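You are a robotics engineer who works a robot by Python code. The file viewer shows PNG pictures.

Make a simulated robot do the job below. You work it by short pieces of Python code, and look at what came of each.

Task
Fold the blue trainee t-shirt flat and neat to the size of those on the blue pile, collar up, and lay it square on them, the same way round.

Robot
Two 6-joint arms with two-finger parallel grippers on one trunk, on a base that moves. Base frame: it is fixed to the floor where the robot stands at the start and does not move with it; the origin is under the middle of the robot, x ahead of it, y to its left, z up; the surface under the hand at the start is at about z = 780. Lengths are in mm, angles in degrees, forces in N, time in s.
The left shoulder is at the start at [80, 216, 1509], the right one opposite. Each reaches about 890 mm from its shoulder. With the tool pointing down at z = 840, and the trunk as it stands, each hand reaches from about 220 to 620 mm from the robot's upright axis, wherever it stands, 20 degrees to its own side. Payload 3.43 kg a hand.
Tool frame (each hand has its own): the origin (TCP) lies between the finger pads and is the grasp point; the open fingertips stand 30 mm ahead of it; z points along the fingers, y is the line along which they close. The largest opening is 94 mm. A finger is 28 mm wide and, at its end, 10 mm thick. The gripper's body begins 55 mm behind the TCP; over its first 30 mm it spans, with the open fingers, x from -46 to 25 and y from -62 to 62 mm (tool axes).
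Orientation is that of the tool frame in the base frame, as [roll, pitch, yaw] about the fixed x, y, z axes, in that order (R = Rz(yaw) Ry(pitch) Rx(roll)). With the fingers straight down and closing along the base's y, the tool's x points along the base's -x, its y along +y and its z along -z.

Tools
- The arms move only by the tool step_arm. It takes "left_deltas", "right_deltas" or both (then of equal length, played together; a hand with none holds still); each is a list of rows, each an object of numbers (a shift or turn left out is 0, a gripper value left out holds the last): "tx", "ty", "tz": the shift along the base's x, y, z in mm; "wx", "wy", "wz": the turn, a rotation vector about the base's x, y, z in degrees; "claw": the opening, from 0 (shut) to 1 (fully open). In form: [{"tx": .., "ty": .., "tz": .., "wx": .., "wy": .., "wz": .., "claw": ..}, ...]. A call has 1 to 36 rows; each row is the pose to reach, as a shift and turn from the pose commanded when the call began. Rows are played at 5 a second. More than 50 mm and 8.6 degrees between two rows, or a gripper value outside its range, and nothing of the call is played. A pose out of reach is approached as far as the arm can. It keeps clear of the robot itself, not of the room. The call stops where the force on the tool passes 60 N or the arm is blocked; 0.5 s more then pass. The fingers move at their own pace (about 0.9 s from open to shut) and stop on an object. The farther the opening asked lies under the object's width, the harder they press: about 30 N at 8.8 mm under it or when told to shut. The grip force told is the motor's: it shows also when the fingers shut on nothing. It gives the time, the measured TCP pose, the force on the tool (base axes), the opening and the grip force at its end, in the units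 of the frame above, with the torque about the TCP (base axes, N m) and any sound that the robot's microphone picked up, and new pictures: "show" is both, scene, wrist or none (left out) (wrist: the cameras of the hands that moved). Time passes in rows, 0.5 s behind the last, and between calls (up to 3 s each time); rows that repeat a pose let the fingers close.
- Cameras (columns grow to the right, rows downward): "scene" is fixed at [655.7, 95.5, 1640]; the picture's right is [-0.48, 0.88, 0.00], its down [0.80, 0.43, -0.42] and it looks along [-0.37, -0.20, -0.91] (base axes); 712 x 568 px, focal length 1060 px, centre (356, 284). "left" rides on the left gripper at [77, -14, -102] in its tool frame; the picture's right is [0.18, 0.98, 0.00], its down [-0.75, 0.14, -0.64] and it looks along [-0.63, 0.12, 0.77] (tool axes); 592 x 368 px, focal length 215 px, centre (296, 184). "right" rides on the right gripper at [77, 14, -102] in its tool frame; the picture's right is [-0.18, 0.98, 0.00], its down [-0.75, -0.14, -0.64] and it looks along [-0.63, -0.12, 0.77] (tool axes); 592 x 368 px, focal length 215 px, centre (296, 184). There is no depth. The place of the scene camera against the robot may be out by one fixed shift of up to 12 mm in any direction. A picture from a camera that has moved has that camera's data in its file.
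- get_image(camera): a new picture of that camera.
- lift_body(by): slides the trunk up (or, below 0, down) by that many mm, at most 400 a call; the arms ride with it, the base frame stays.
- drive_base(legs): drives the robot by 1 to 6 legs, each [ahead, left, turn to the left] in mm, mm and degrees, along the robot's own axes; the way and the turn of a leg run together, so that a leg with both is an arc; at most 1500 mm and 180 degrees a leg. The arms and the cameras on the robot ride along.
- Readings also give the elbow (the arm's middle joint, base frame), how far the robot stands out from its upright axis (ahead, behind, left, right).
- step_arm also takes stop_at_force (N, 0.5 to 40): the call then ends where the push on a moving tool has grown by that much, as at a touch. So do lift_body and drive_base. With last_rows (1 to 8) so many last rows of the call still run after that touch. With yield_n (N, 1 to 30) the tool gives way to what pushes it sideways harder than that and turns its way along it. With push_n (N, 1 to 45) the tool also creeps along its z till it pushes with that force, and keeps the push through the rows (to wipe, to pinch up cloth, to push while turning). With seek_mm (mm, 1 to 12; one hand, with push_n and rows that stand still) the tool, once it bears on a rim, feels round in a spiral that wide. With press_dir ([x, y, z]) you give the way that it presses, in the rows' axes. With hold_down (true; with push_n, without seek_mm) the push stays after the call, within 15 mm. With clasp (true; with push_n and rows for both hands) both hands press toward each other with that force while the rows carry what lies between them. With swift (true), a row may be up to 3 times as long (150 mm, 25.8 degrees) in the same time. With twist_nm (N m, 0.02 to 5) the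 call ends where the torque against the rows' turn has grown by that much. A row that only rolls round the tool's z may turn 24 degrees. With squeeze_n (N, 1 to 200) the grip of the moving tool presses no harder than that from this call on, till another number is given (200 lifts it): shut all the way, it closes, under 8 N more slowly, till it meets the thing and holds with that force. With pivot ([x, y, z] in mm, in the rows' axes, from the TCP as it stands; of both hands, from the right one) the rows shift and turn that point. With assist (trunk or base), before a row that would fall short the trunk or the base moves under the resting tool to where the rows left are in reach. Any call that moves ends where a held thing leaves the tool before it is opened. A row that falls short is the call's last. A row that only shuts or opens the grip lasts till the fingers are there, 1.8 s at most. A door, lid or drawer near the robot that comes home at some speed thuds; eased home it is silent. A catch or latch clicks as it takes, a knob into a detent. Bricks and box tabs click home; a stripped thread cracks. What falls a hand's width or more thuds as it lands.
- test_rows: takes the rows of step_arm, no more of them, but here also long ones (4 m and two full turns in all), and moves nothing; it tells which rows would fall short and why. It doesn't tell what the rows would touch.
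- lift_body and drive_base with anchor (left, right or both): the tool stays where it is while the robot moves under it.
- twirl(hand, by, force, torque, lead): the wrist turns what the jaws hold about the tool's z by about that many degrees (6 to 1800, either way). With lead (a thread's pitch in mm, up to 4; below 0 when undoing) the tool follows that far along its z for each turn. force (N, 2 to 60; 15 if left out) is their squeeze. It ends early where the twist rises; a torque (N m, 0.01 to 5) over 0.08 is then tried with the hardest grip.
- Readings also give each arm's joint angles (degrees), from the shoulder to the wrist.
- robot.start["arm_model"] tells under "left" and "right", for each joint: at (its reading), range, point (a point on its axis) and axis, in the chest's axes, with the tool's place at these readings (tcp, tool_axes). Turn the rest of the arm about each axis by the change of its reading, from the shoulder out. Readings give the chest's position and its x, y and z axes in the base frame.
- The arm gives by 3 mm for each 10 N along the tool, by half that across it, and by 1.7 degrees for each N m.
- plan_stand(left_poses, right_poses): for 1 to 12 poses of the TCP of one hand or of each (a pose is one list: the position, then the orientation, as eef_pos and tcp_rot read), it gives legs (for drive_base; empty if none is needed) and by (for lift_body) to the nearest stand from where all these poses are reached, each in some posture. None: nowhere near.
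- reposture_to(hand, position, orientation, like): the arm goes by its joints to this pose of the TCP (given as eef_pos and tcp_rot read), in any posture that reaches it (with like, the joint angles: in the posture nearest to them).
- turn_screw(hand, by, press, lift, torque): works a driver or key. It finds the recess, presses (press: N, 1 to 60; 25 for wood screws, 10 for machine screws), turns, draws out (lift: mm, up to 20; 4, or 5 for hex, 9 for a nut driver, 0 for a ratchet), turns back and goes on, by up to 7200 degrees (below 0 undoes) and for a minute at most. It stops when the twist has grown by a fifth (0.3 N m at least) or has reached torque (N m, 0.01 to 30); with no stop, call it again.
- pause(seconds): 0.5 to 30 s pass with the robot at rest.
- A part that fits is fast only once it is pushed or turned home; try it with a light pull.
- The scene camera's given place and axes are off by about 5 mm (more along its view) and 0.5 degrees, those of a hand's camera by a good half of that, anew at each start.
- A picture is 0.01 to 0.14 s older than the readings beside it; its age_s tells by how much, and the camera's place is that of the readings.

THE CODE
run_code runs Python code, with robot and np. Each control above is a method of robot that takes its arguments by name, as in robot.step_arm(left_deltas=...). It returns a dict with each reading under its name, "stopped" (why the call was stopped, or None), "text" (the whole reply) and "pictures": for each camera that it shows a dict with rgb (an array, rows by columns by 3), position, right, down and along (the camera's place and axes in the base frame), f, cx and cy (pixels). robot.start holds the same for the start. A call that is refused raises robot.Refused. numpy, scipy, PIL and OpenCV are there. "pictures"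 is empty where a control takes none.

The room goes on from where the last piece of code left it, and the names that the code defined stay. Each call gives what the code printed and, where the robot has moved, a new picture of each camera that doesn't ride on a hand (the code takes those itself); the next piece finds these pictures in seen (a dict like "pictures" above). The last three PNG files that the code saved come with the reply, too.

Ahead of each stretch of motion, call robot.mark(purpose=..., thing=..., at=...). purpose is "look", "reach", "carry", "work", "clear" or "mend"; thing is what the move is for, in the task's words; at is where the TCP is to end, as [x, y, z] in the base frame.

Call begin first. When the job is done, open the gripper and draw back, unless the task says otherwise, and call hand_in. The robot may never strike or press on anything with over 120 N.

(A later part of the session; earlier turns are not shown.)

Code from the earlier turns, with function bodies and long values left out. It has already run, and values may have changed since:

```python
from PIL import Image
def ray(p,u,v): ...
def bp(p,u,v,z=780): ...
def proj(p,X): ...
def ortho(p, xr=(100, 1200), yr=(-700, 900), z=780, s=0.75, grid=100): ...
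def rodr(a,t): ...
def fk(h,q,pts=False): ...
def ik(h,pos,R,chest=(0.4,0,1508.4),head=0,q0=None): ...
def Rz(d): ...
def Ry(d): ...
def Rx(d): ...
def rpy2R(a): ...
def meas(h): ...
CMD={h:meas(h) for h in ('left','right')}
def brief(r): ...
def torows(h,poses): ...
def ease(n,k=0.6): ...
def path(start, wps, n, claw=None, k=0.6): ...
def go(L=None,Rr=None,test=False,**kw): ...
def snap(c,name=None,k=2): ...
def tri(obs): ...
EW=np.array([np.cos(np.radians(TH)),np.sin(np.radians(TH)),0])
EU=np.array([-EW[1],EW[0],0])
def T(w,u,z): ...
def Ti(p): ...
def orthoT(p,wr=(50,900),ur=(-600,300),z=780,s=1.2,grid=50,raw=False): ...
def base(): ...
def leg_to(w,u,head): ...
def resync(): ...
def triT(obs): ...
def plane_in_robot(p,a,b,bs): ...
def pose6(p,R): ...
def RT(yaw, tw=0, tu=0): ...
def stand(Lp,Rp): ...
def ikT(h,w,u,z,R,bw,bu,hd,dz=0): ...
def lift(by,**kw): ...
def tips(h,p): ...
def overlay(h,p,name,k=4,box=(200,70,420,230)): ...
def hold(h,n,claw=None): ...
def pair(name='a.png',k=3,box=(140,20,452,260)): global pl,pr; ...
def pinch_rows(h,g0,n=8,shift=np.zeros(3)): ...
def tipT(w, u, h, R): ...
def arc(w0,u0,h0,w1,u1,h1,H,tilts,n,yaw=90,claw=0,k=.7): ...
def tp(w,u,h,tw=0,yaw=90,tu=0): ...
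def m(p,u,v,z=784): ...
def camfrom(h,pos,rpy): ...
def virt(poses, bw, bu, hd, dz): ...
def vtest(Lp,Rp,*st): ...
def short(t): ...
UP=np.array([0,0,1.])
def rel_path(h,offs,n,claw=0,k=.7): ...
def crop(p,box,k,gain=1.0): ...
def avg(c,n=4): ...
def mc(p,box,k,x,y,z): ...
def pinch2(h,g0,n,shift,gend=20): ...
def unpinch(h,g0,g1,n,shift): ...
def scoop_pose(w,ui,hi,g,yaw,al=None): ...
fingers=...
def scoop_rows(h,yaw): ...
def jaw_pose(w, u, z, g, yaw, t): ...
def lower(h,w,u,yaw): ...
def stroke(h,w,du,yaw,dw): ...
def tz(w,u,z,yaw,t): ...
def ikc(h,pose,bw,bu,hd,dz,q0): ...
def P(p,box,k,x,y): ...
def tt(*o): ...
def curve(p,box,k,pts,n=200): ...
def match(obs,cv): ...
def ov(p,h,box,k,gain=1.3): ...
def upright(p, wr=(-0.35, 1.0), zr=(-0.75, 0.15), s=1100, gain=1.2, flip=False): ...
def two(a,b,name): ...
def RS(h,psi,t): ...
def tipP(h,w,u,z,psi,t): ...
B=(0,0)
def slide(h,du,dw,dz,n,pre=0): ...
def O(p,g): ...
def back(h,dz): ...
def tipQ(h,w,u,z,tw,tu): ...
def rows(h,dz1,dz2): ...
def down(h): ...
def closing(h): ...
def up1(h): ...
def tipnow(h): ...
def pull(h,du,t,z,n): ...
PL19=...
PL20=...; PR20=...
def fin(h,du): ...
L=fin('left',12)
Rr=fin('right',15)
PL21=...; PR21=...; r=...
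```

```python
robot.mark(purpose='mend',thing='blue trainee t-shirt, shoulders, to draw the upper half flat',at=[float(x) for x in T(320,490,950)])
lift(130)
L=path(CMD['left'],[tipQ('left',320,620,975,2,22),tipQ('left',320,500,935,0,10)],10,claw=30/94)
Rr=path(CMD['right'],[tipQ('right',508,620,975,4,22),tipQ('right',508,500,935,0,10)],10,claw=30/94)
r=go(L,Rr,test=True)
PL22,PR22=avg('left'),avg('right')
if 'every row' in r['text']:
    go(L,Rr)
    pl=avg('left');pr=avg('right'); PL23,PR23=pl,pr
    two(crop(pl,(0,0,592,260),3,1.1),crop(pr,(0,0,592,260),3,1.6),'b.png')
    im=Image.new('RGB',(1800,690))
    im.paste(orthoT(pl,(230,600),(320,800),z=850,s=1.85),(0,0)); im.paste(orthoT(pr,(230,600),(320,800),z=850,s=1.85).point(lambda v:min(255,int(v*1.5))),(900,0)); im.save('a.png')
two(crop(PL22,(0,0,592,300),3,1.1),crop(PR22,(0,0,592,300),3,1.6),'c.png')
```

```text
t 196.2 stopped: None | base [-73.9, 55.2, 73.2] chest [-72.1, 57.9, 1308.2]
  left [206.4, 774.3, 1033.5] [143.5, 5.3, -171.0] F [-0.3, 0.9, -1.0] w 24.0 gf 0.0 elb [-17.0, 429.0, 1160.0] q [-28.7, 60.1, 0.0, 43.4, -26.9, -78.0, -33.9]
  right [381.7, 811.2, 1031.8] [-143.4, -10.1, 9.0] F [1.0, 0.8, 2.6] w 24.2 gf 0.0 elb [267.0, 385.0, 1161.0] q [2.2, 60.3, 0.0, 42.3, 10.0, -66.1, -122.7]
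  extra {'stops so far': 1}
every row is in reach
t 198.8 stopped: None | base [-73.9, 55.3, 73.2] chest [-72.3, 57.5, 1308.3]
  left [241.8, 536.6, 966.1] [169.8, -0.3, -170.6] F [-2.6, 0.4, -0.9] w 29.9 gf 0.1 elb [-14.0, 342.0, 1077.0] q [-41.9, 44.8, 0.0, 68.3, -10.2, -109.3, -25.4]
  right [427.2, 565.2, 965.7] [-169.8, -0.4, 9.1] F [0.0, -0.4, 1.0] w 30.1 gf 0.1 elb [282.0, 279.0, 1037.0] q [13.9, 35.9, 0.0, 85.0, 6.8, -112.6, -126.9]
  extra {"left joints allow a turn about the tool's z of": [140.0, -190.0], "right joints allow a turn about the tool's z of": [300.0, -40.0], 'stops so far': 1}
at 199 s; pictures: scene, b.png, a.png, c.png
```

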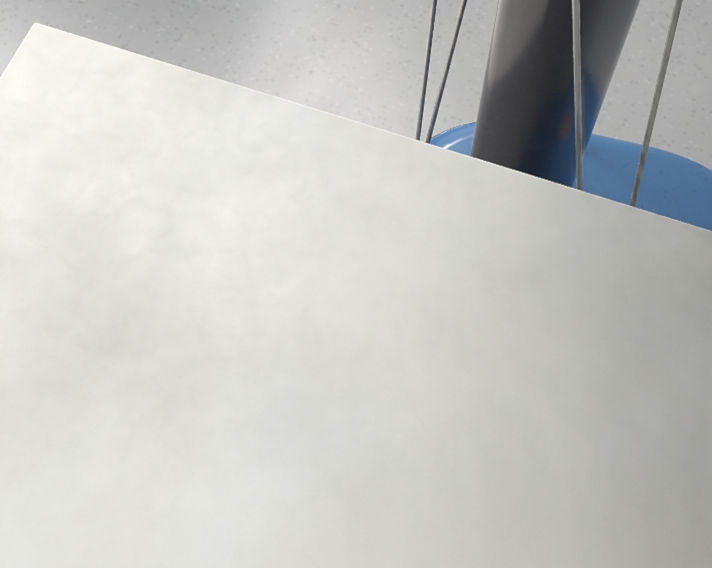

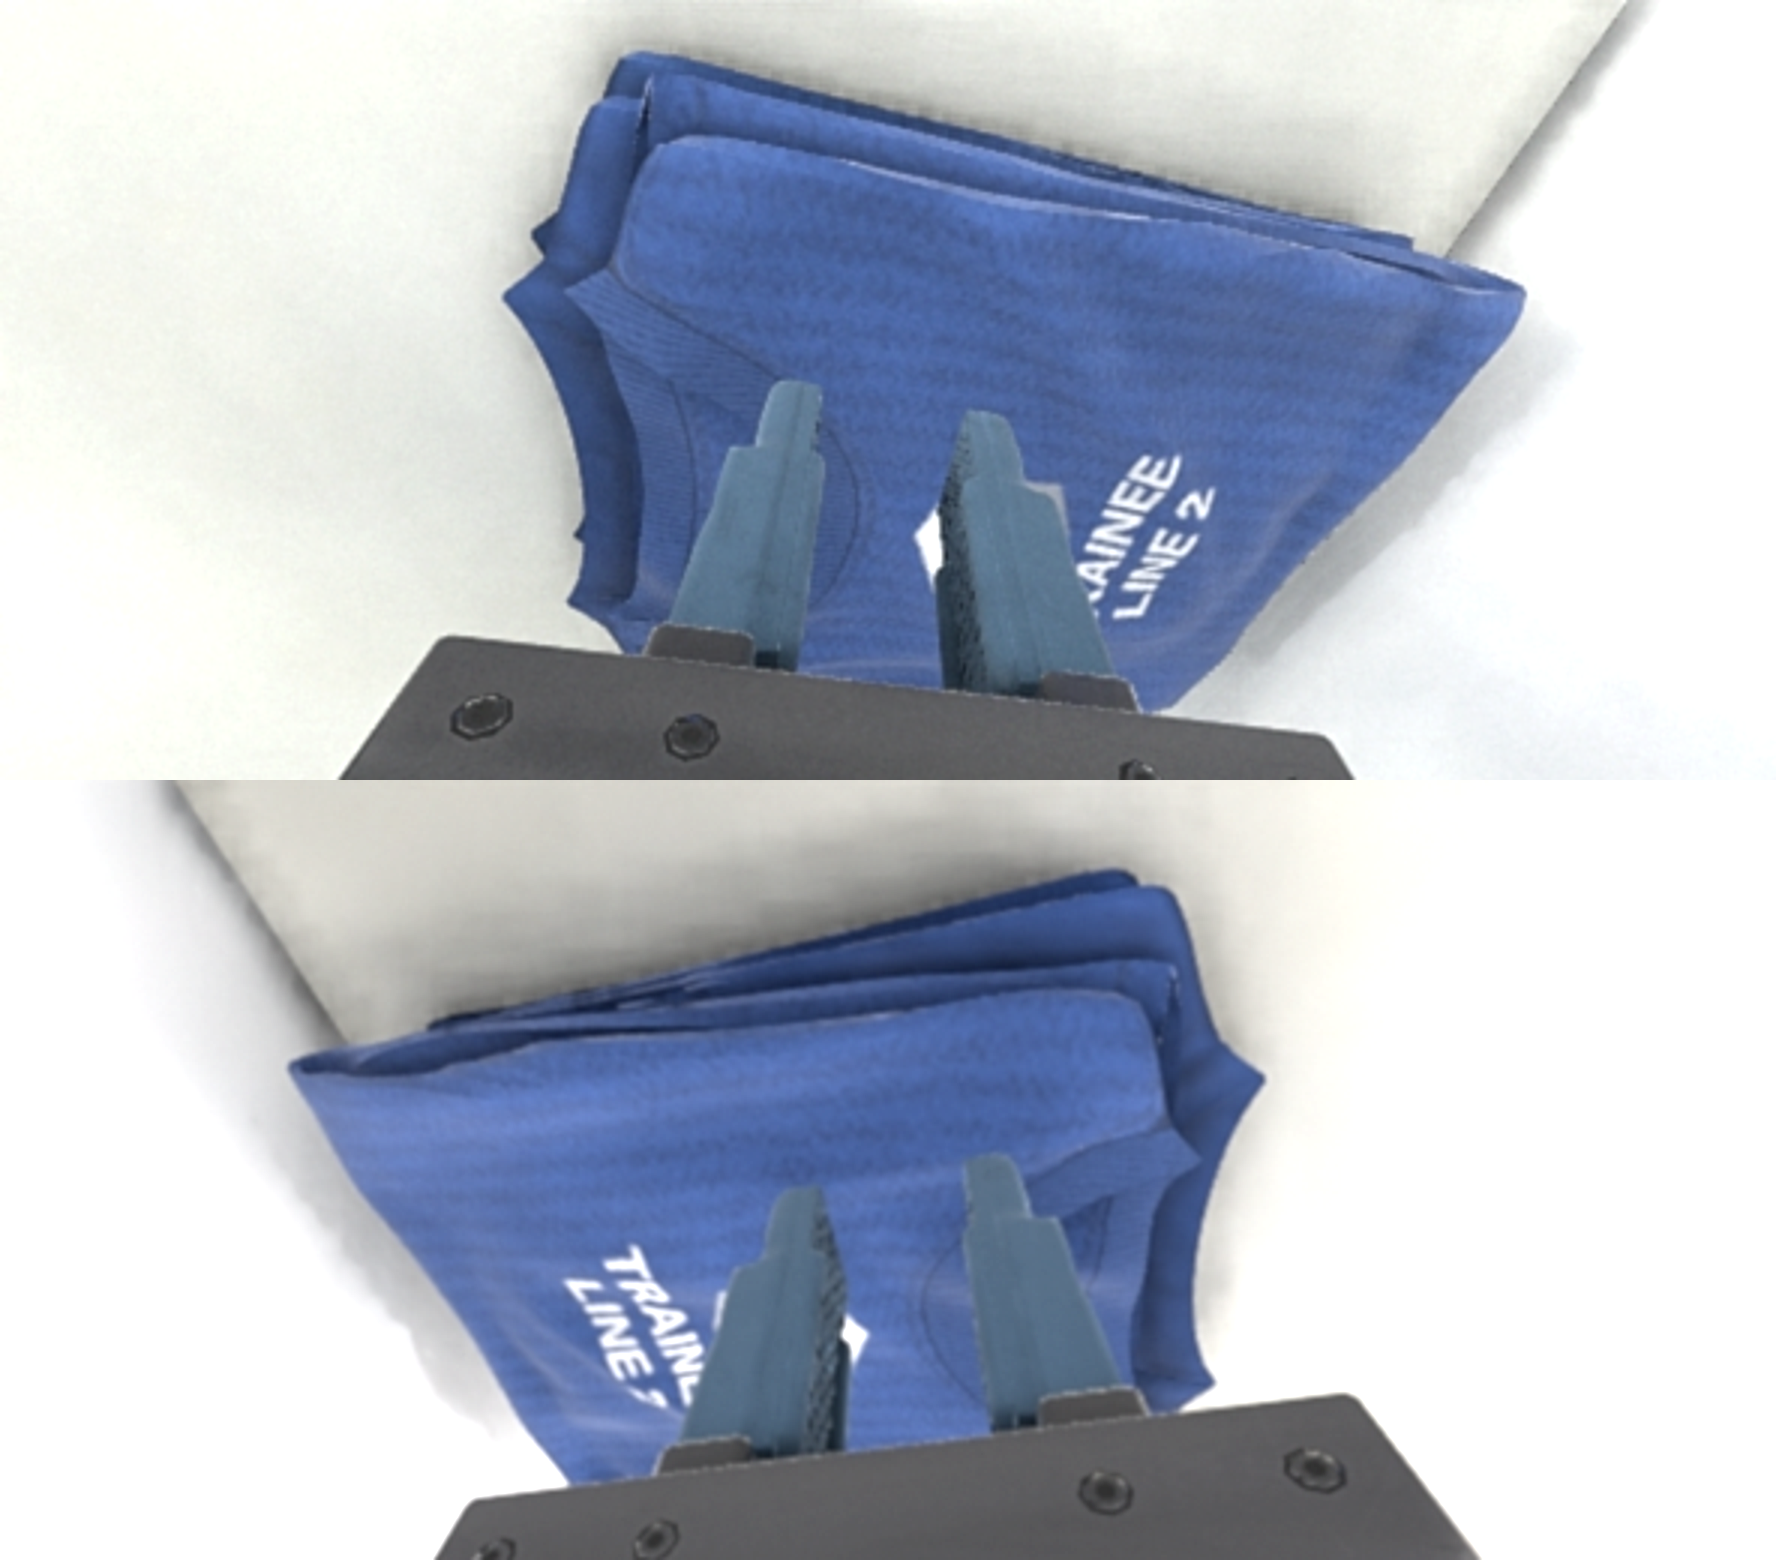

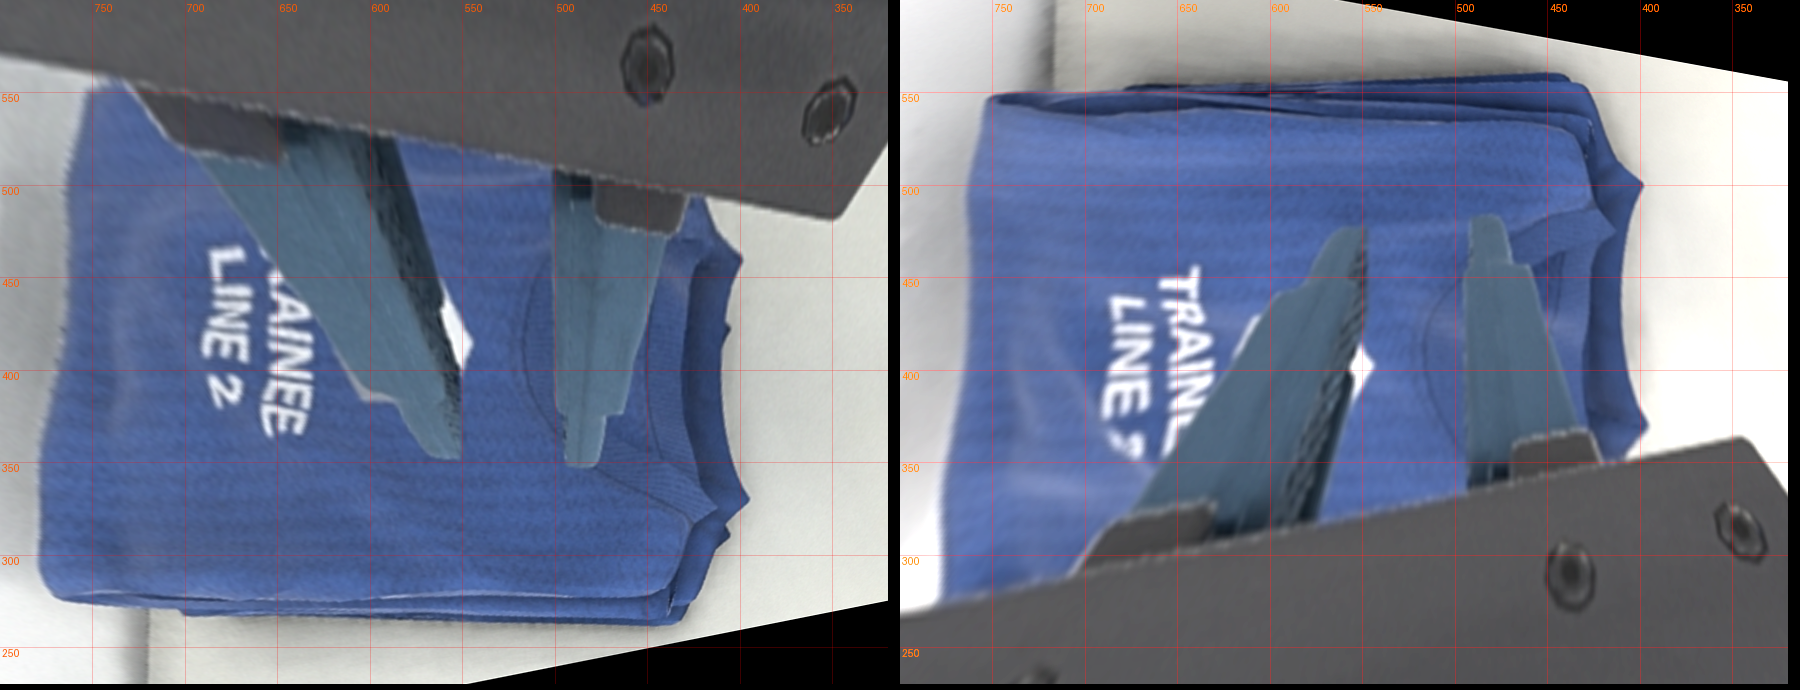

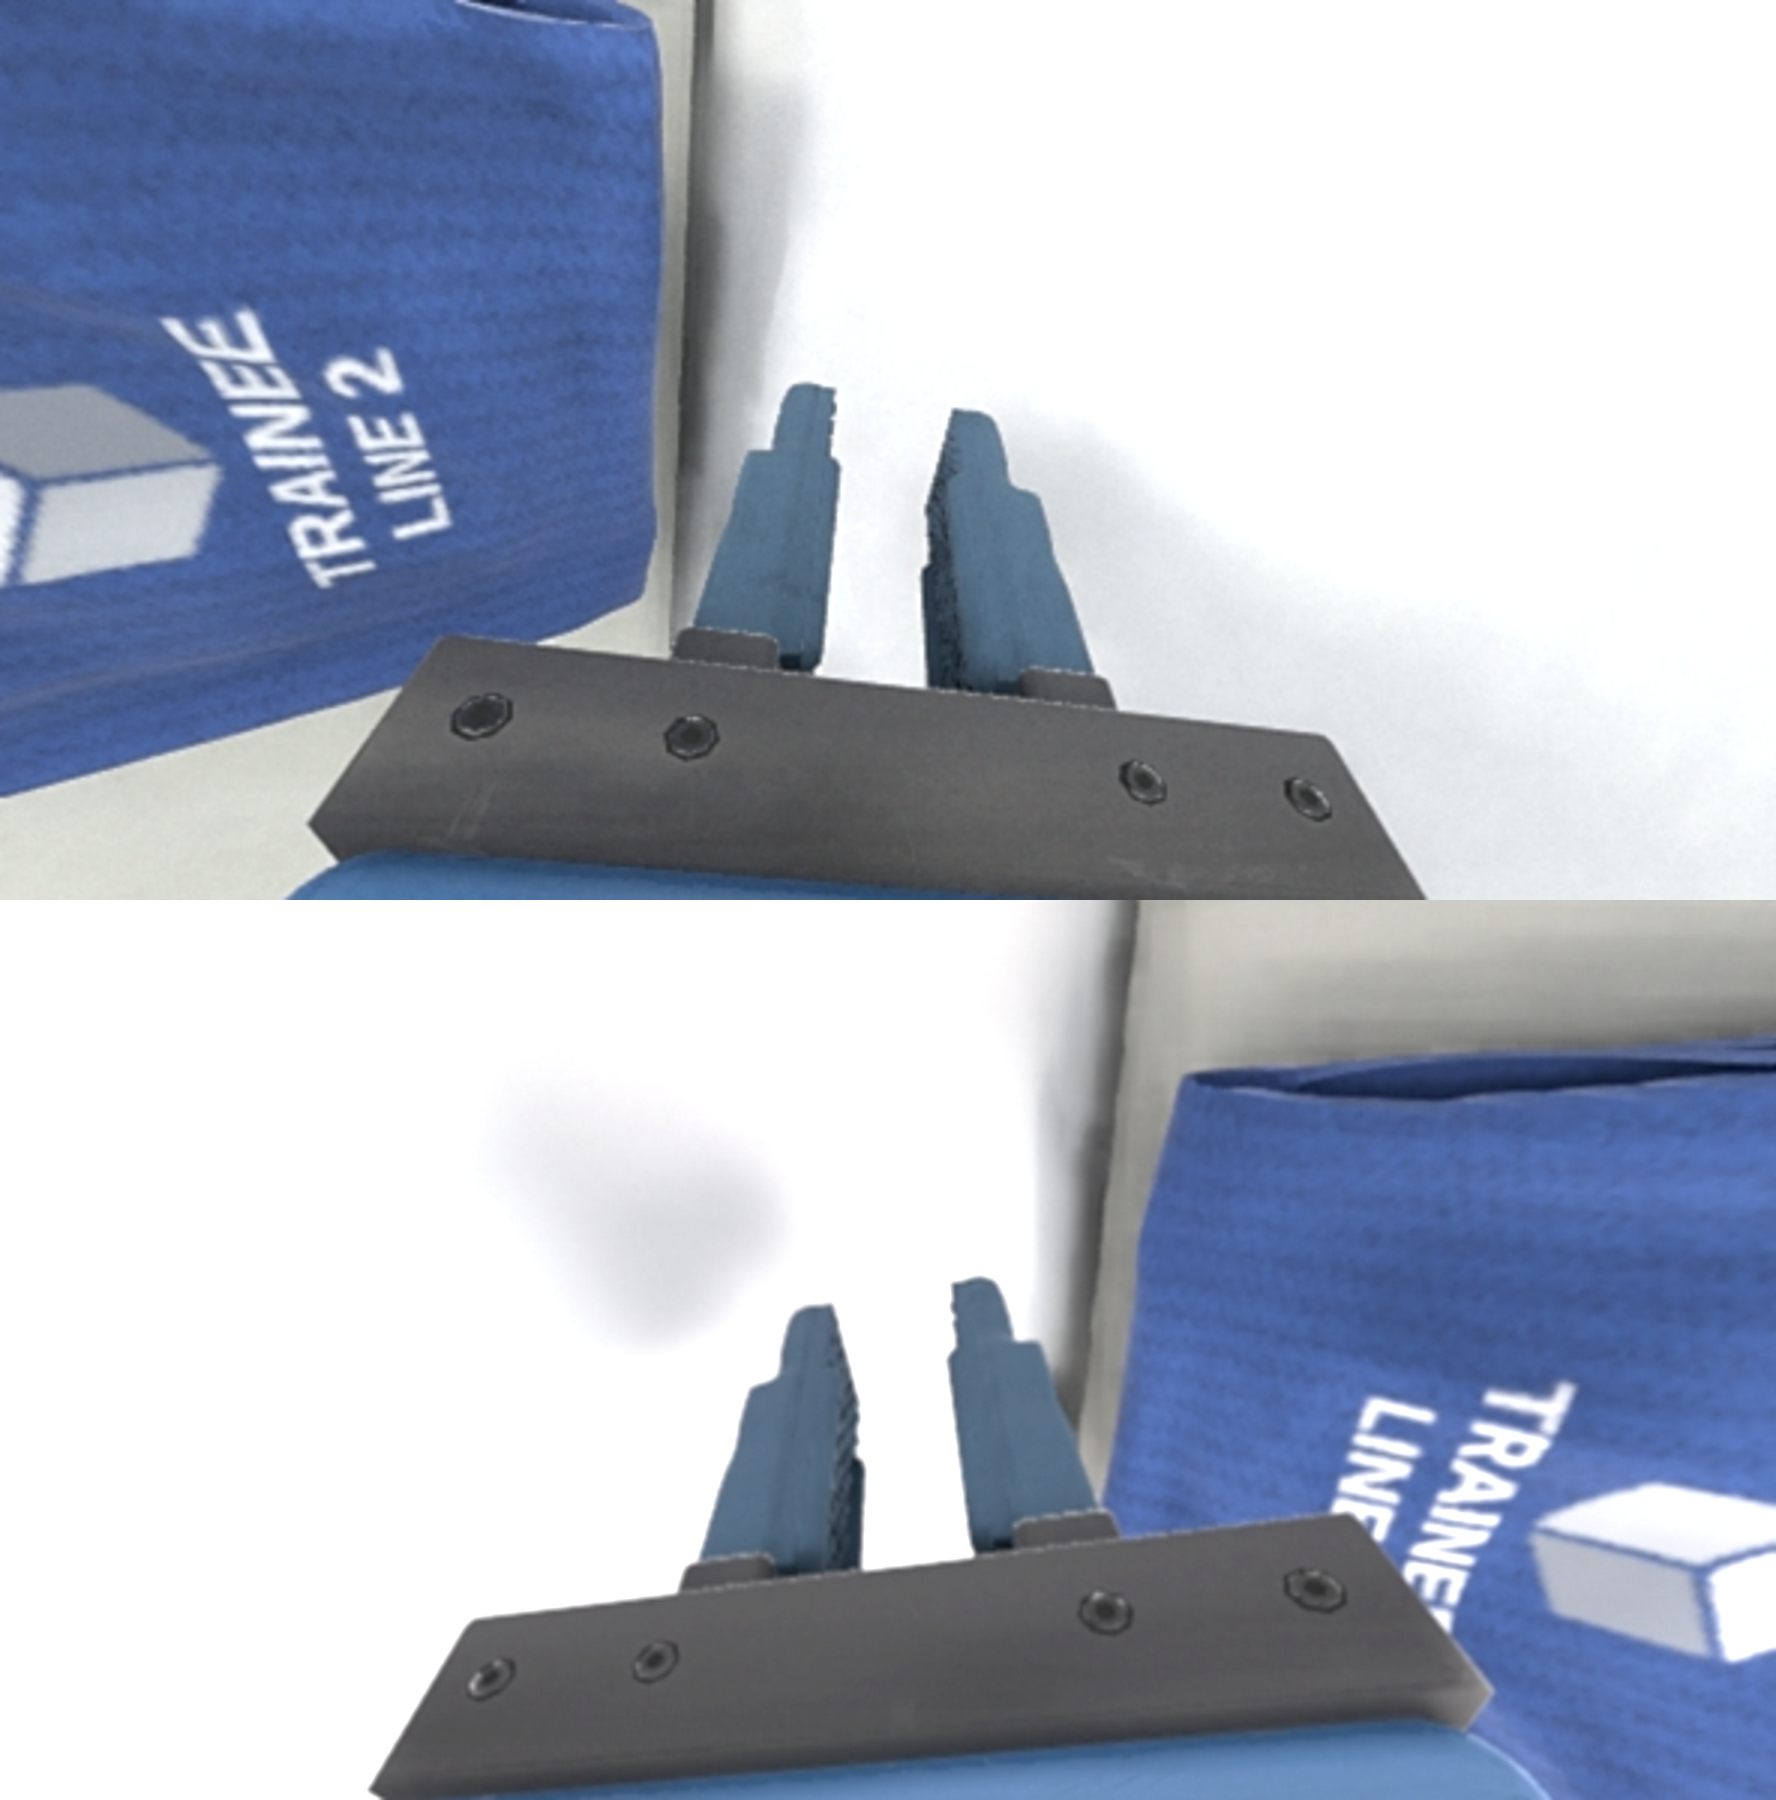

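```python
print('nose L',tt(P(PL22,B,3,655,25),P(PL23,B,3,1527,290),P(PL21,B,3,903,195)),' nose R',tt(P(PR22,B,3,1183,178),P(PR23,B,3,288,288),P(PR21,B,3,998,222)))
print('pile neck L',tt(P(PL23,B,3,503,297),P(PR23,B,3,1215,603)),' R',tt(P(PL23,B,3,568,602),P(PR23,B,3,1266,299)))
print('my neck L',mc(PL23,B,3,565,290,845),' R',mc(PR23,B,3,1200,380,845))
print('my shoulder L',mc(PL23,B,3,668,142,850),' R',mc(PR23,B,3,1135,218,850))
print('my hem L',mc(PL23,B,3,655,75,838),' R',mc(PR23,B,3,1175,186,838))
print('pile shoulder L',mc(PL23,B,3,597,100,826),' R',mc(PR23,B,3,1168,110,826))
print('logo top',tt(P(PL23,B,3,914,538),P(PR23,B,3,869,555)),' logo bottom',tt(P(PL22,B,3,221,468),P(PR22,B,3,1528,632)))
print('T corner',tt(P(PL22,B,3,320,588),P(PR22,B,3,1576,483)),tt(P(PR23,B,3,640,465),P(PL22,B,3,320,588)))
print('E corner',tt(P(PL22,B,3,162,320),P(PL23,B,3,1143,455)))
print('2 end',tt(P(PL22,B,3,388,349),P(PL23,B,3,1213,487),P(PR23,B,3,637,628)))
for x,y in [(750,140),(900,165),(1050,207),(1200,225),(1350,253)]: print('top edge L',mc(PL23,B,3,x,y,853),end=' ')
print()
for x,y in [(1050,210),(900,235),(750,252),(600,258),(450,287)]: print('top edge R',mc(PR23,B,3,x,y,853),end=' ')
print()
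for x,y in [(1100,182),(950,195),(800,212),(650,228),(500,245)]: print('low edge R',mc(PR23,B,3,x,y,841),end=' ')
print()
for x,y in [(750,90),(900,132),(1050,170),(1200,205),(1350,237)]: print('low edge L',mc(PL23,B,3,x,y,841),end=' ')
two(crop(PL23,(150,0,350,130),8,1.3),crop(PR23,(260,10,460,140),8,1.8),'a.png')
```

```text
nose L (array([275.3, 753.9, 861.1]), [0.6, 0.6, 0.8])  nose R (array([547.8, 747.9, 852.9]), [0.5, 1.1, 1.3])
pile neck L (array([341.4, 386.4, 822.1]), [0.3, 0.3])  R (array([488.8, 390.3, 822.1]), [1.2, 1.2])
my neck L [327.5 411.7 845. ]  R [472.  411.7 845. ]
my shoulder L [281.3 443.4 850. ]  R [527.8 436.4 850. ]
my hem L [268.  439.4 838. ]  R [531.9 424.3 838. ]
pile shoulder L [278.2 422.2 826. ]  R [549.6 426.1 826. ]
logo top (array([408.8, 540.3, 859.9]), [0.9, 0.9])  logo bottom (array([411. , 613.4, 859.7]), [0.0, 0.0])
T corner (array([466.9, 622. , 865.8]), [0.0, 0.0]) (array([465.8, 622.3, 867.1]), [0.1, 0.1])
E corner (array([354.6, 620.6, 870.7]), [0.5, 0.5])
2 end (array([370. , 667. , 867.2]), [1.2, 1.9, 2.8])
top edge L [276.6 465.1 853. ] top edge L [275.5 507.8 853. ] top edge L [278.9 557.7 853. ] top edge L [275.8 612.  853. ] top edge L [275.3 675.9 853. ] 
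top edge R [534.  460.3 853. ] top edge R [533.3 505.3 853. ] top edge R [534.9 555.4 853. ] top edge R [540.  609.8 853. ] top edge R [538.3 675.6 853. ] 
low edge R [536.7 445.7 841. ] low edge R [539.6 490.2 841. ] low edge R [541.7 539.5 841. ] low edge R [544.4 594.4 841. ] low edge R [547.  656.1 841. ] 
low edge L [266.5 464.7 841. ] low edge L [268.9 508.8 841. ] low edge L [270.6 559.3 841. ] low edge L [271.7 617.2 841. ] low edge L [272. 684. 841.]
at 199 s; pictures: none, as the robot has not moved
```

```python
WP={'left':312,'right':500}
def down2(h): return path(CMD[h],[tipQ(h,WP[h],485,880,0,3),tipQ(h,WP[h],483,850,0,0)],7,claw=30/94)
L=down2('left');Rr=down2('right')
r=go(L+[tipQ('left',317,453,845,0,0),tipQ('left',317,450,880,0,5)],Rr+[tipQ('right',517,456,845,0,0),tipQ('right',517,450,880,0,5)],test=True)
if 'every row' in r['text']:
    go(L,Rr)
    r=go(hold('left',4),hold('right',4),push_n=2.5)
    print(fingers('left'),fingers('right'))
    pl=avg('left');pr=avg('right'); PL24,PR24=pl,pr
    two(crop(pl,(0,0,592,260),3,1.1),crop(pr,(0,0,592,260),3,1.6),'b.png')
```

```text
every row is in reach
t 200.7 stopped: None | base [-73.9, 55.3, 73.2] chest [-72.6, 57.3, 1308.4]
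  left [235.3, 524.1, 881.7] [179.7, -0.1, -170.5] F [0.0, 0.3, -0.3] w 29.9 gf 0.1 elb [-30.0, 346.0, 1065.0] q [-39.4, 42.2, 0.0, 58.5, -0.4, -100.6, -24.2]
  right [421.4, 552.2, 881.6] [-179.8, -0.1, 9.3] F [1.3, -0.4, 1.5] w 30.1 gf 0.1 elb [270.0, 276.0, 1030.0] q [11.8, 34.2, 0.0, 72.8, 0.1, -106.8, -128.1]
  extra {"left joints allow a turn about the tool's z of": [140.0, -190.0], "right joints allow a turn about the tool's z of": [300.0, -40.0], 'stops so far': 1}
t 201.8 stopped: None | base [-73.9, 55.3, 73.2] chest [-72.8, 56.8, 1308.3]
  left [235.1, 523.9, 879.3] [179.6, 0.0, -170.5] F [0.6, 0.5, 2.1] w 29.9 gf 0.0 elb [-30.0, 346.0, 1064.0] q [-39.4, 42.0, 0.0, 58.2, -0.4, -100.1, -24.2]
  right [421.3, 552.1, 881.2] [-179.7, -0.1, 9.3] F [1.2, -0.5, 1.7] w 30.1 gf 0.2 elb [270.0, 276.1, 1029.0] q [11.8, 34.1, 0.0, 72.7, 0.1, -106.7, -128.1]
  extra {'left_mean force': [0.54, 0.61, 0.96], 'right_mean force': [1.11, -0.43, 1.67], "left joints allow a turn about the tool's z of": [140.0, -190.0], "right joints allow a turn about the tool's z of": [300.0, -40.0], 'stops so far': 1}
  (cmd reset to measured) left
  (cmd reset to measured) right
(array([311.8, 467.6, 849.2]), array([311.3, 504.5, 849.5])) (array([500.2, 467.1, 851.1]), array([499.8, 504.2, 851.3]))
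at 202 s; pictures: scene, b.png
```

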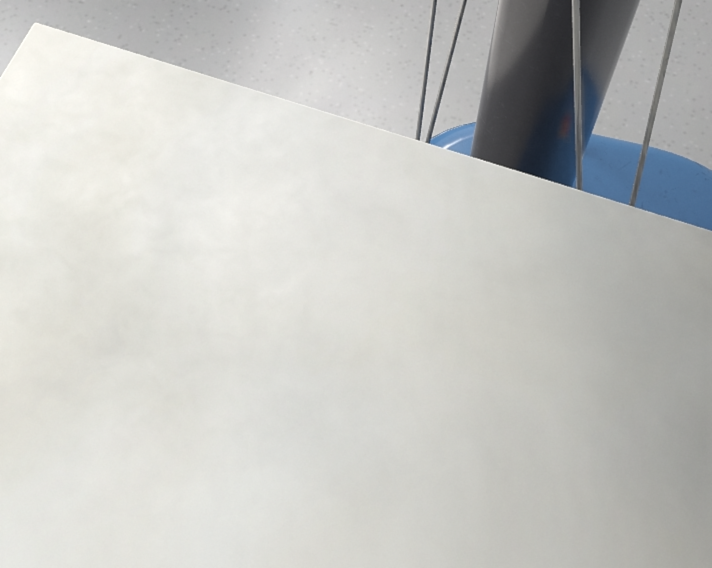

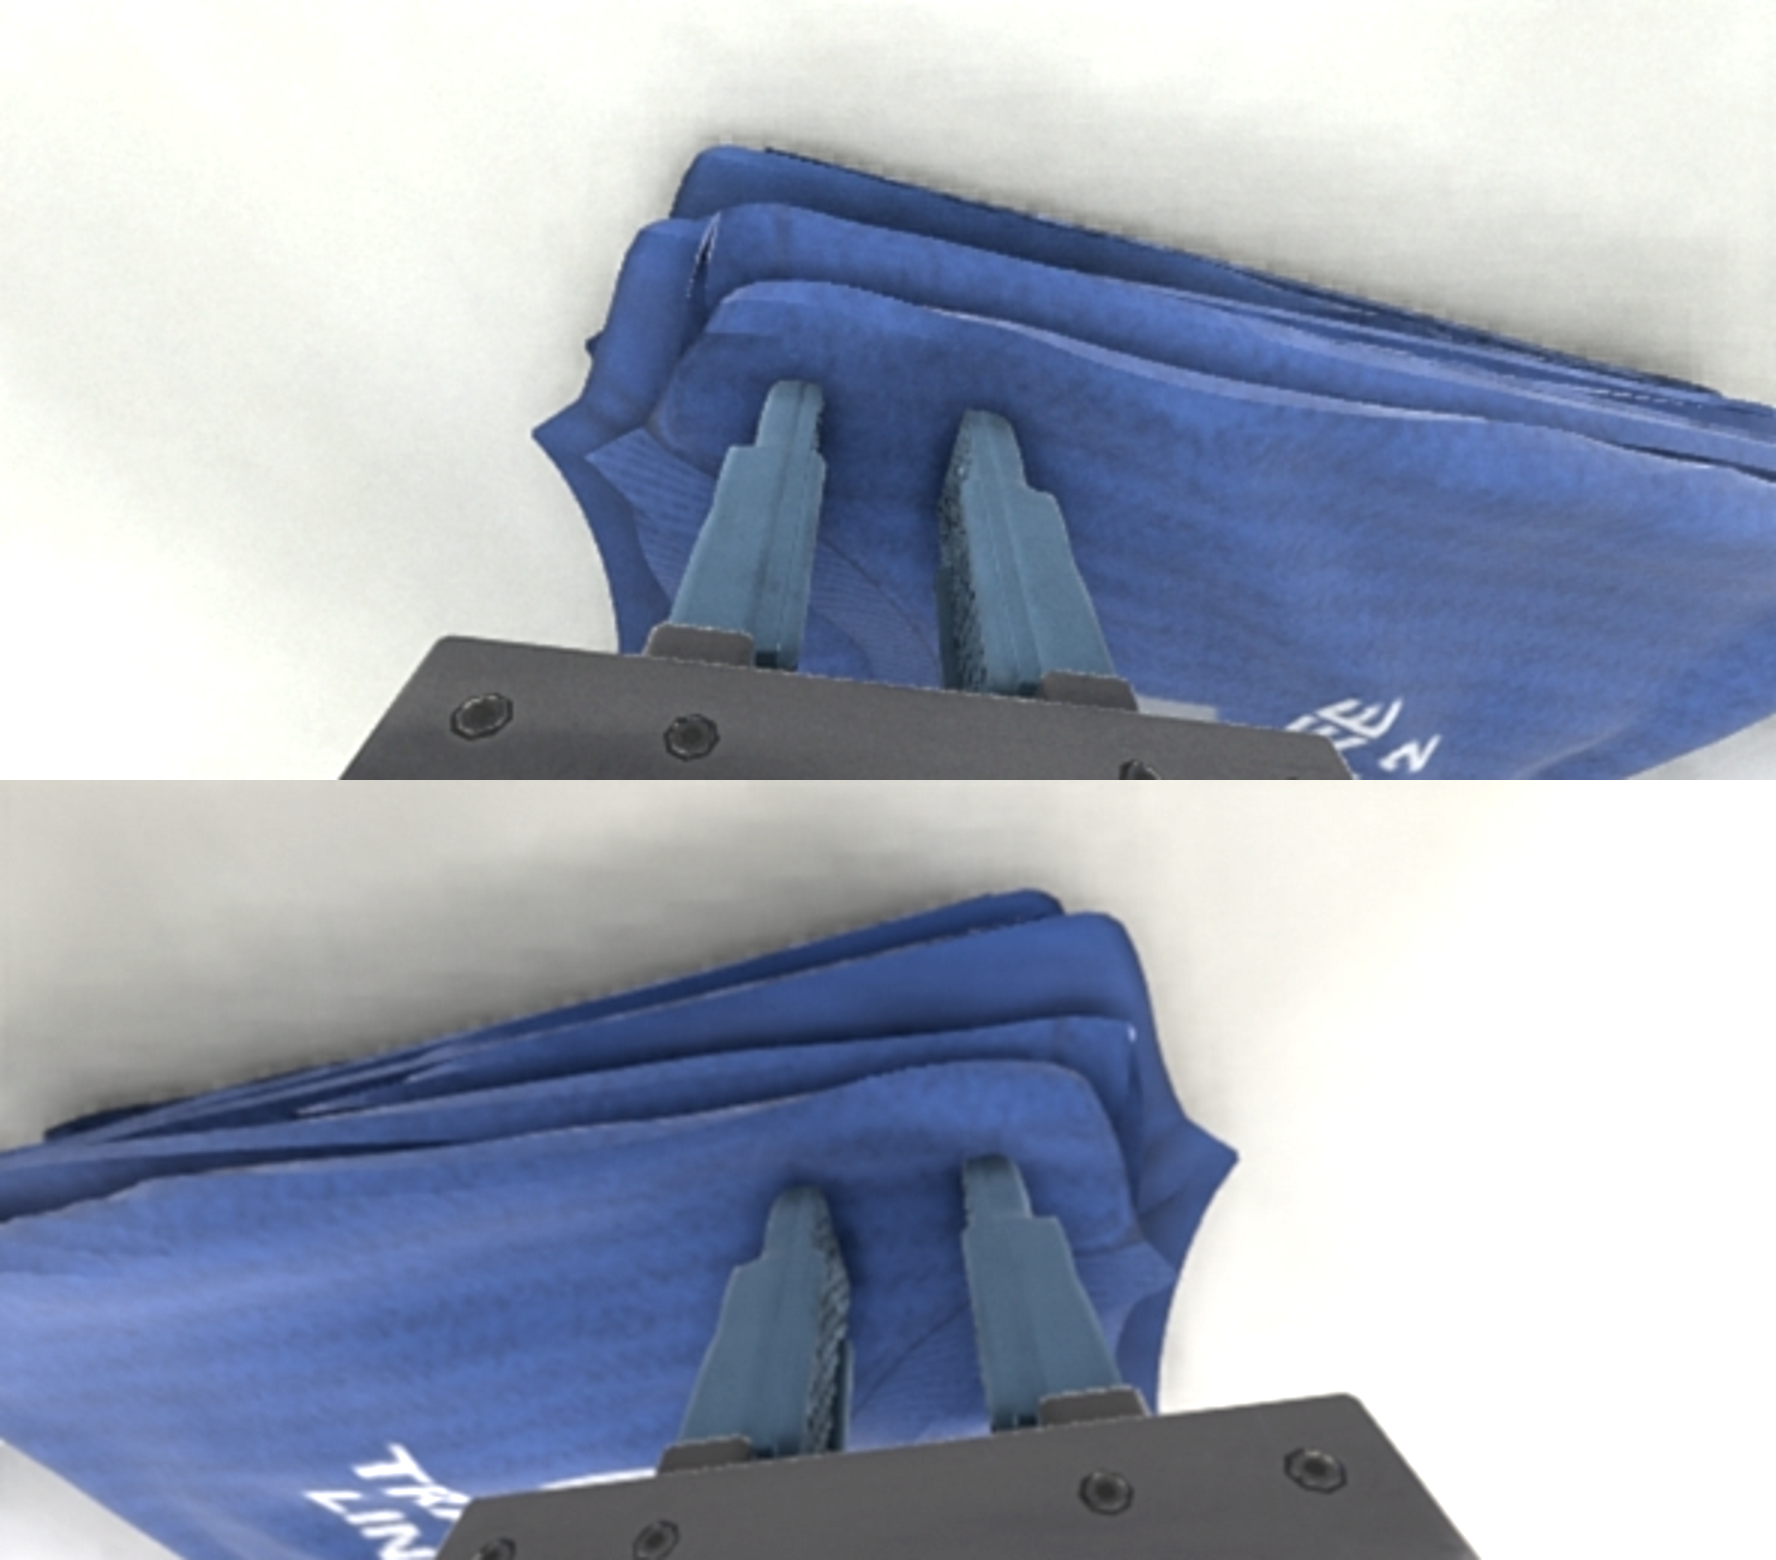

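```python
robot.mark(purpose='work',thing='blue trainee t-shirt, drawn flat and square on the pile',at=[float(x) for x in meas('left')[0]-26*EU+8*EW])
def sl(h,du,dw,dz):
    p,R=CMD[h]; return [(p+(EU*du+EW*dw)*s+UP*(dz*(0.45+0.55*s)),R,None) for s in ease(7,.6)]
r=go(sl('left',-27,8,-1.6),sl('right',-22,15,-2.4))
print(fingers('left'),fingers('right'))
pl=avg('left');pr=avg('right'); PL25,PR25=pl,pr
two(crop(pl,(0,0,592,260),3,1.1),crop(pr,(0,0,592,260),3,1.6),'b.png')
two(O(PL25,1.2),O(PR25,1.7),'a.png')
```

```text
t 203.5 stopped: None | base [-73.9, 55.3, 73.2] chest [-73.2, 57.4, 1308.3]
  left [246.5, 499.1, 878.2] [179.3, 0.0, -170.5] F [-0.3, 1.5, 3.1] w 30.4 gf 0.7 elb [-26.0, 333.0, 1060.0] q [-42.2, 41.2, 0.0, 59.7, -0.7, -100.6, -21.4]
  right [438.6, 533.2, 879.2] [-179.7, 0.0, 9.3] F [-2.0, 2.1, 2.9] w 30.1 gf 0.4 elb [276.0, 264.1, 1024.0] q [14.4, 32.7, 0.0, 74.9, 0.3, -107.3, -130.7]
  extra {"left joints allow a turn about the tool's z of": [150.0, -190.0], "right joints allow a turn about the tool's z of": [300.0, -40.0], 'stops so far': 1}
(array([319.4, 441.2, 848. ]), array([318.8, 478.6, 848.5])) (array([514.4, 445.8, 849.1]), array([514. , 482.9, 849.3]))
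at 204 s; pictures: scene, b.png, a.png
```

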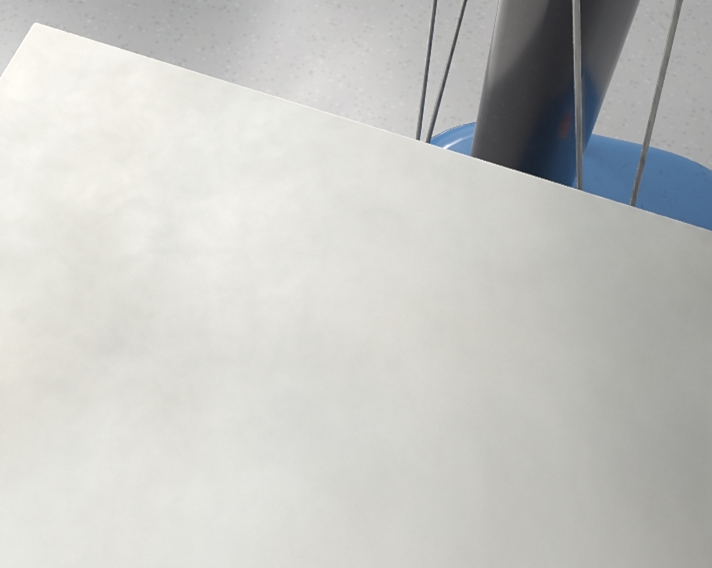

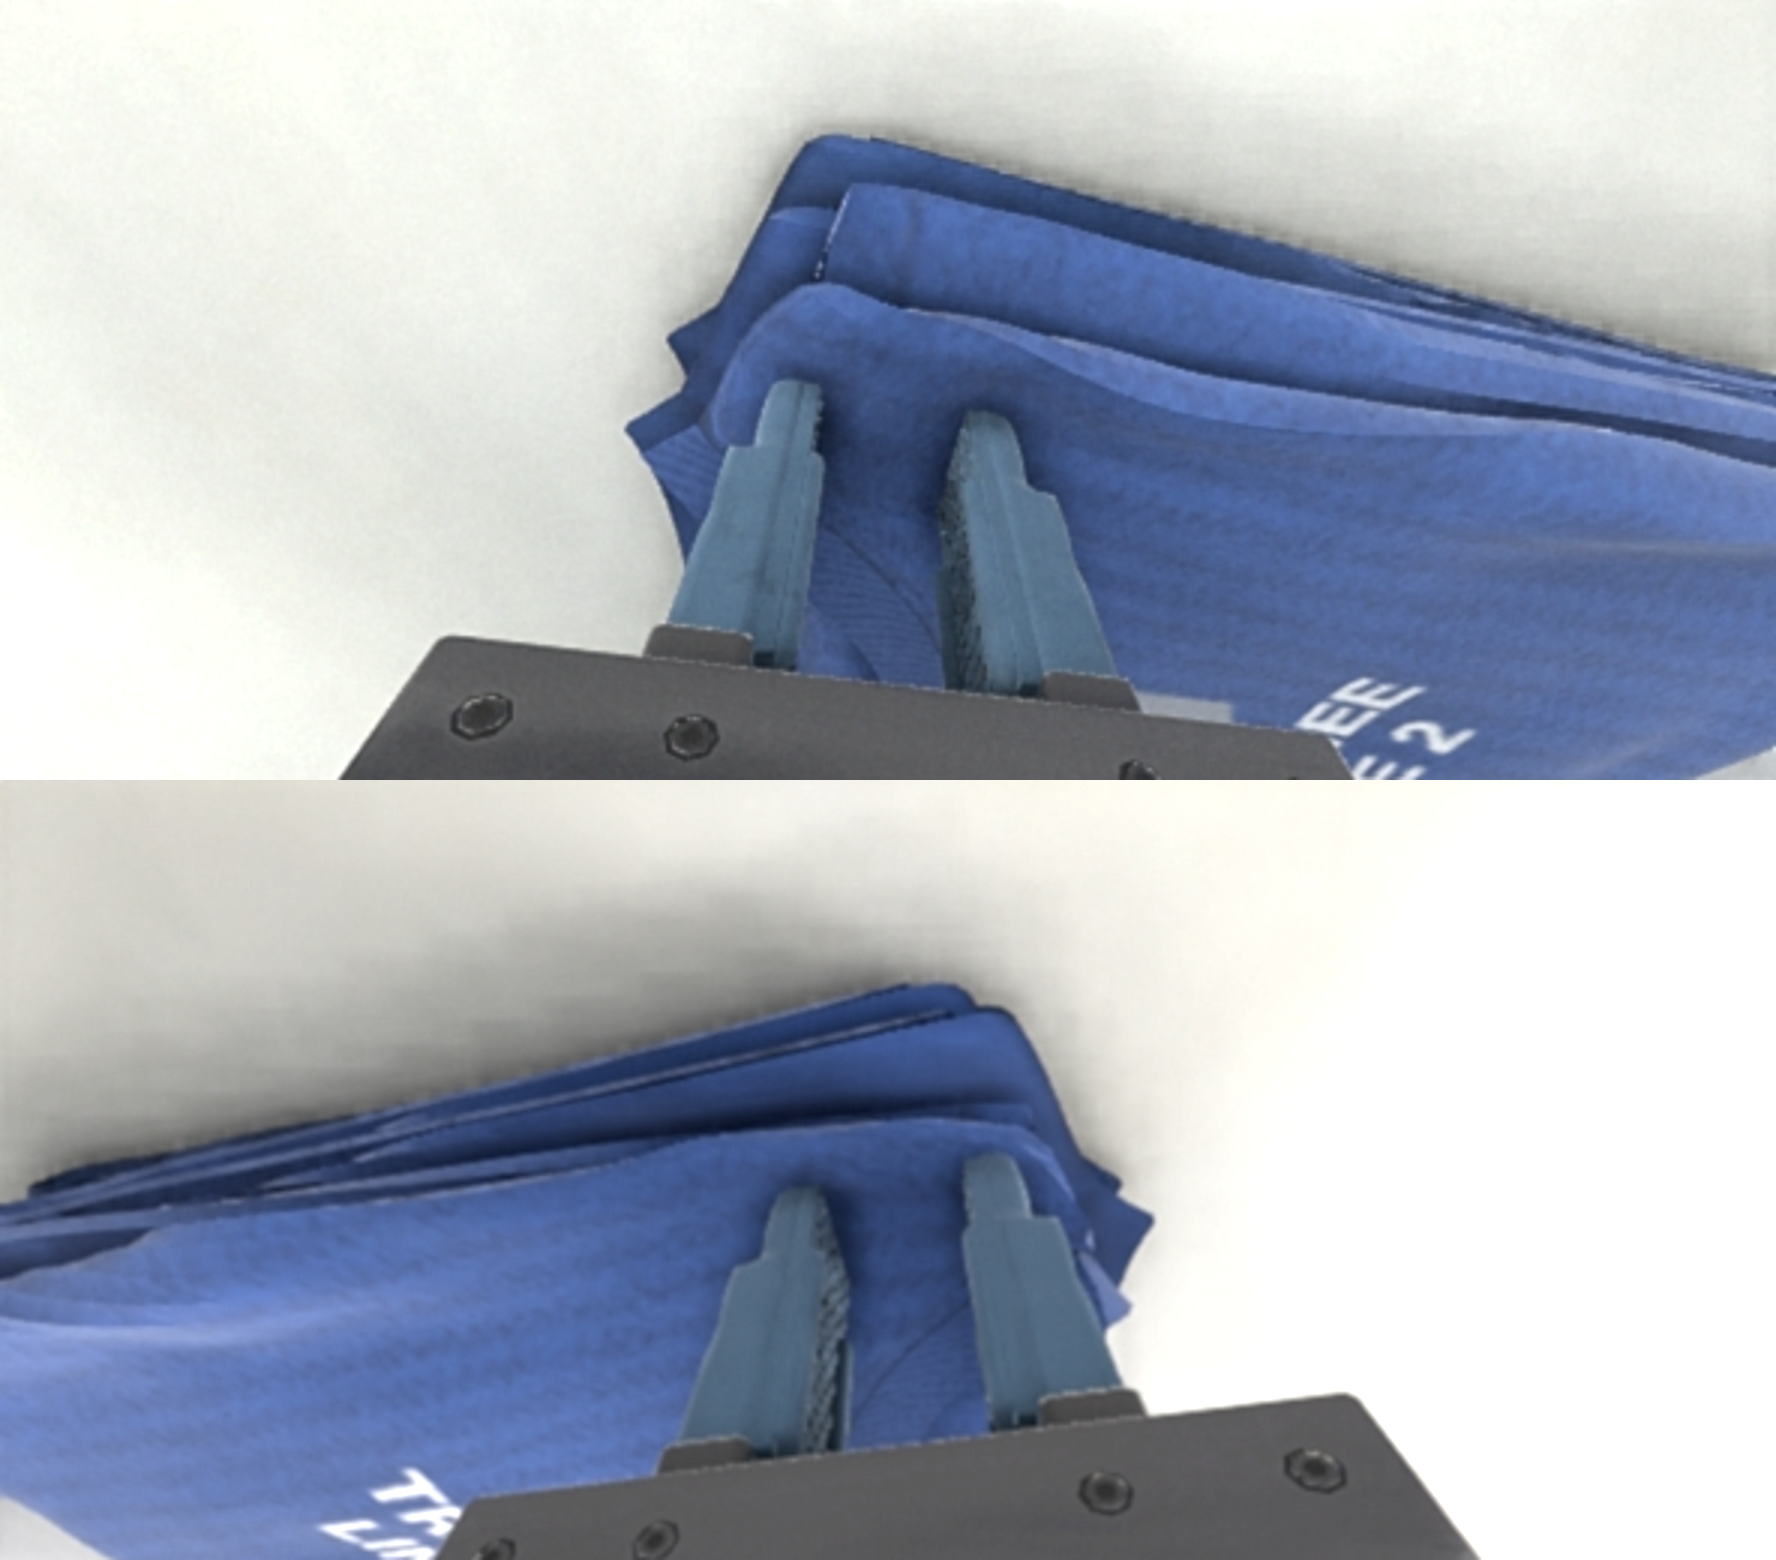

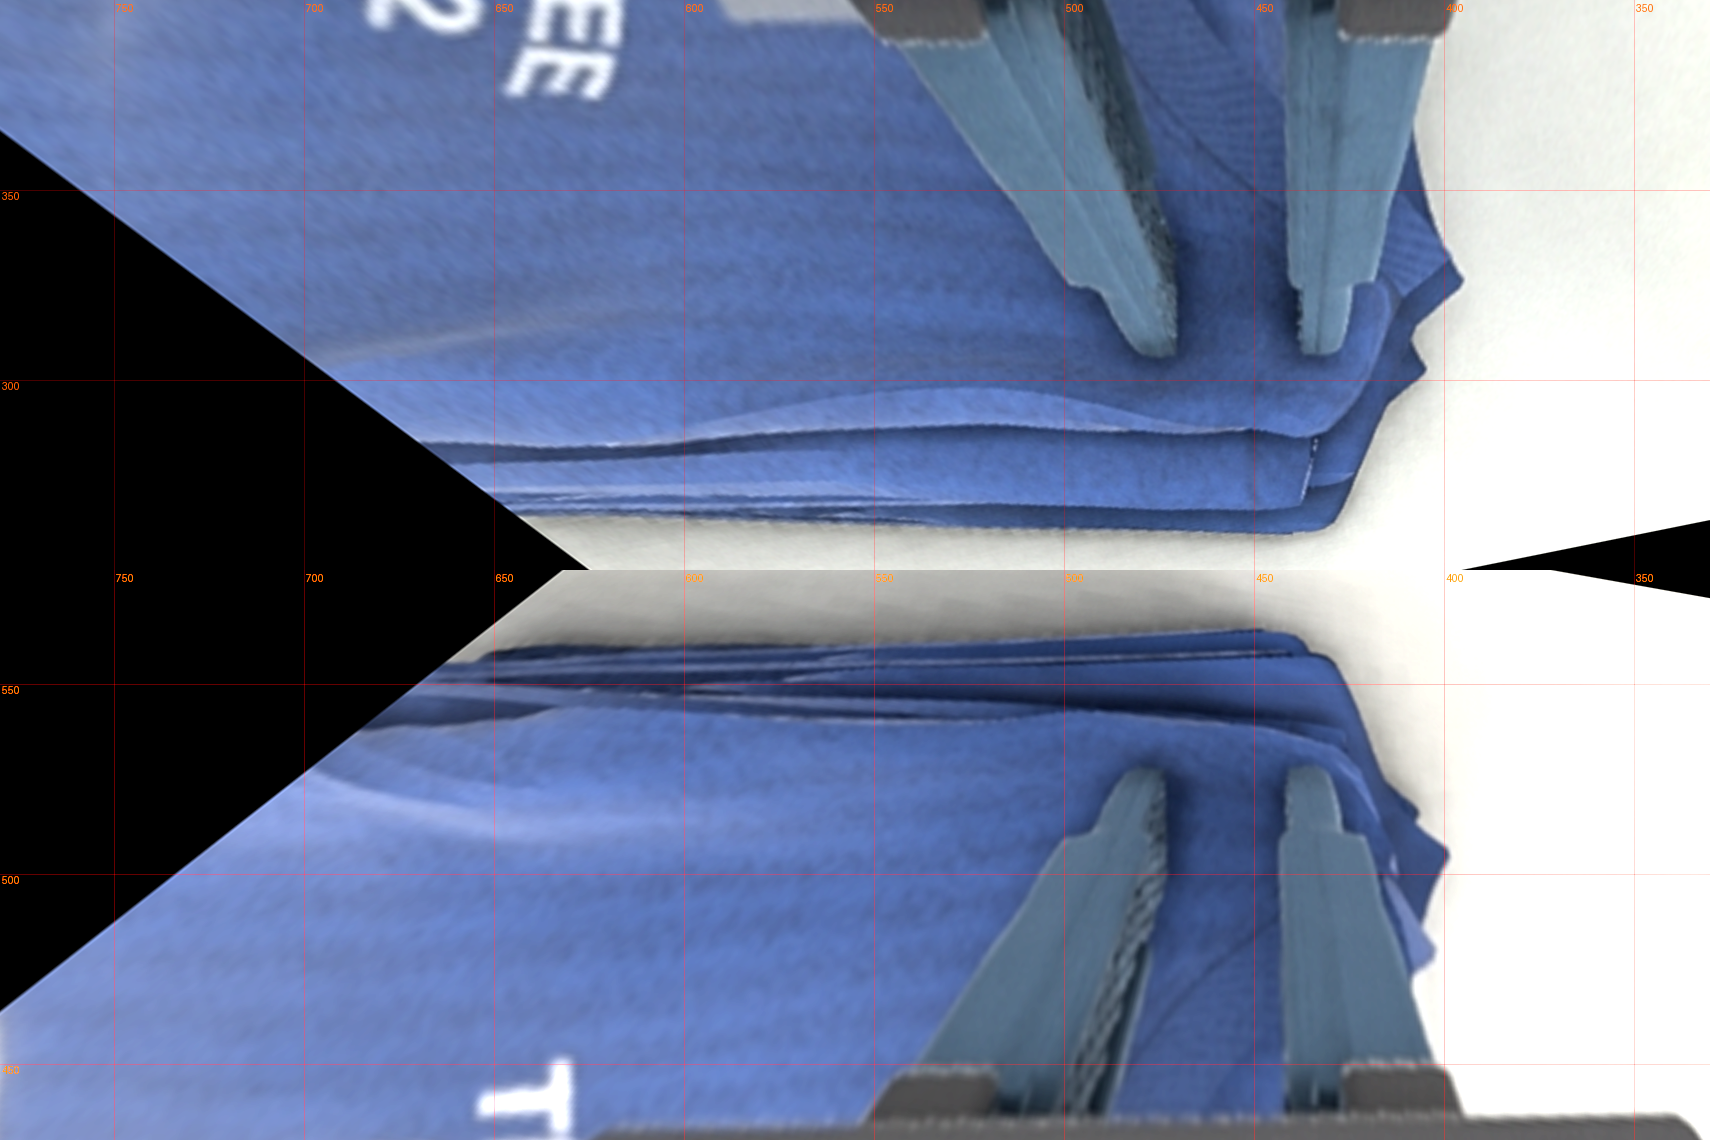

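```python
robot.mark(purpose='clear',thing='blue trainee t-shirt on the blue pile',at=[float(x) for x in T(300,480,1020)])
def off(h,w):
    p,R=CMD[h]
    rows=[(p+UP*5,R,None),(p+UP*14,R,None)]
    return rows+path(rows[-1][:2],[tipQ(h,w,490,990,0,24)],8,claw=1.0,k=.5)
L=off('left',300);Rr=off('right',528)
r=go(L,Rr,test=True)
if 'every row' in r['text']:
    go(L,Rr)
    pl=avg('left',6);pr=avg('right',6); PL26,PR26=pl,pr
    two(crop(pl,(100,0,500,240),4,1.15),crop(pr,(92,0,492,240),4,1.6),'b.png')
    im=Image.new('RGB',(1800,690))
    im.paste(orthoT(pl,(230,600),(320,800),z=850,s=1.85),(0,0)); im.paste(orthoT(pr,(230,600),(320,800),z=850,s=1.85).point(lambda v:min(255,int(v*1.5))),(900,0)); im.save('a.png')
```

```text
every row is in reach
t 206.1 stopped: None | base [-73.9, 55.2, 73.2] chest [-72.1, 57.2, 1308.3]
  left [224.2, 517.4, 1016.3] [156.0, 0.1, -170.9] F [1.5, 1.4, -1.2] w 93.9 gf 0.0 elb [-19.0, 311.0, 1056.0] q [-47.1, 40.4, 0.0, 83.8, -25.3, -114.5, -29.3]
  right [449.8, 552.4, 1017.3] [-156.1, 0.0, 9.2] F [0.9, -0.2, 1.5] w 93.9 gf 0.0 elb [300.0, 257.0, 1030.0] q [20.4, 34.4, 0.0, 95.3, 18.4, -111.7, -127.0]
  extra {"left joints allow a turn about the tool's z of": [140.0, -200.0], "right joints allow a turn about the tool's z of": [300.0, -40.0], 'stops so far': 1}
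at 206 s; pictures: scene, b.png, a.png
```

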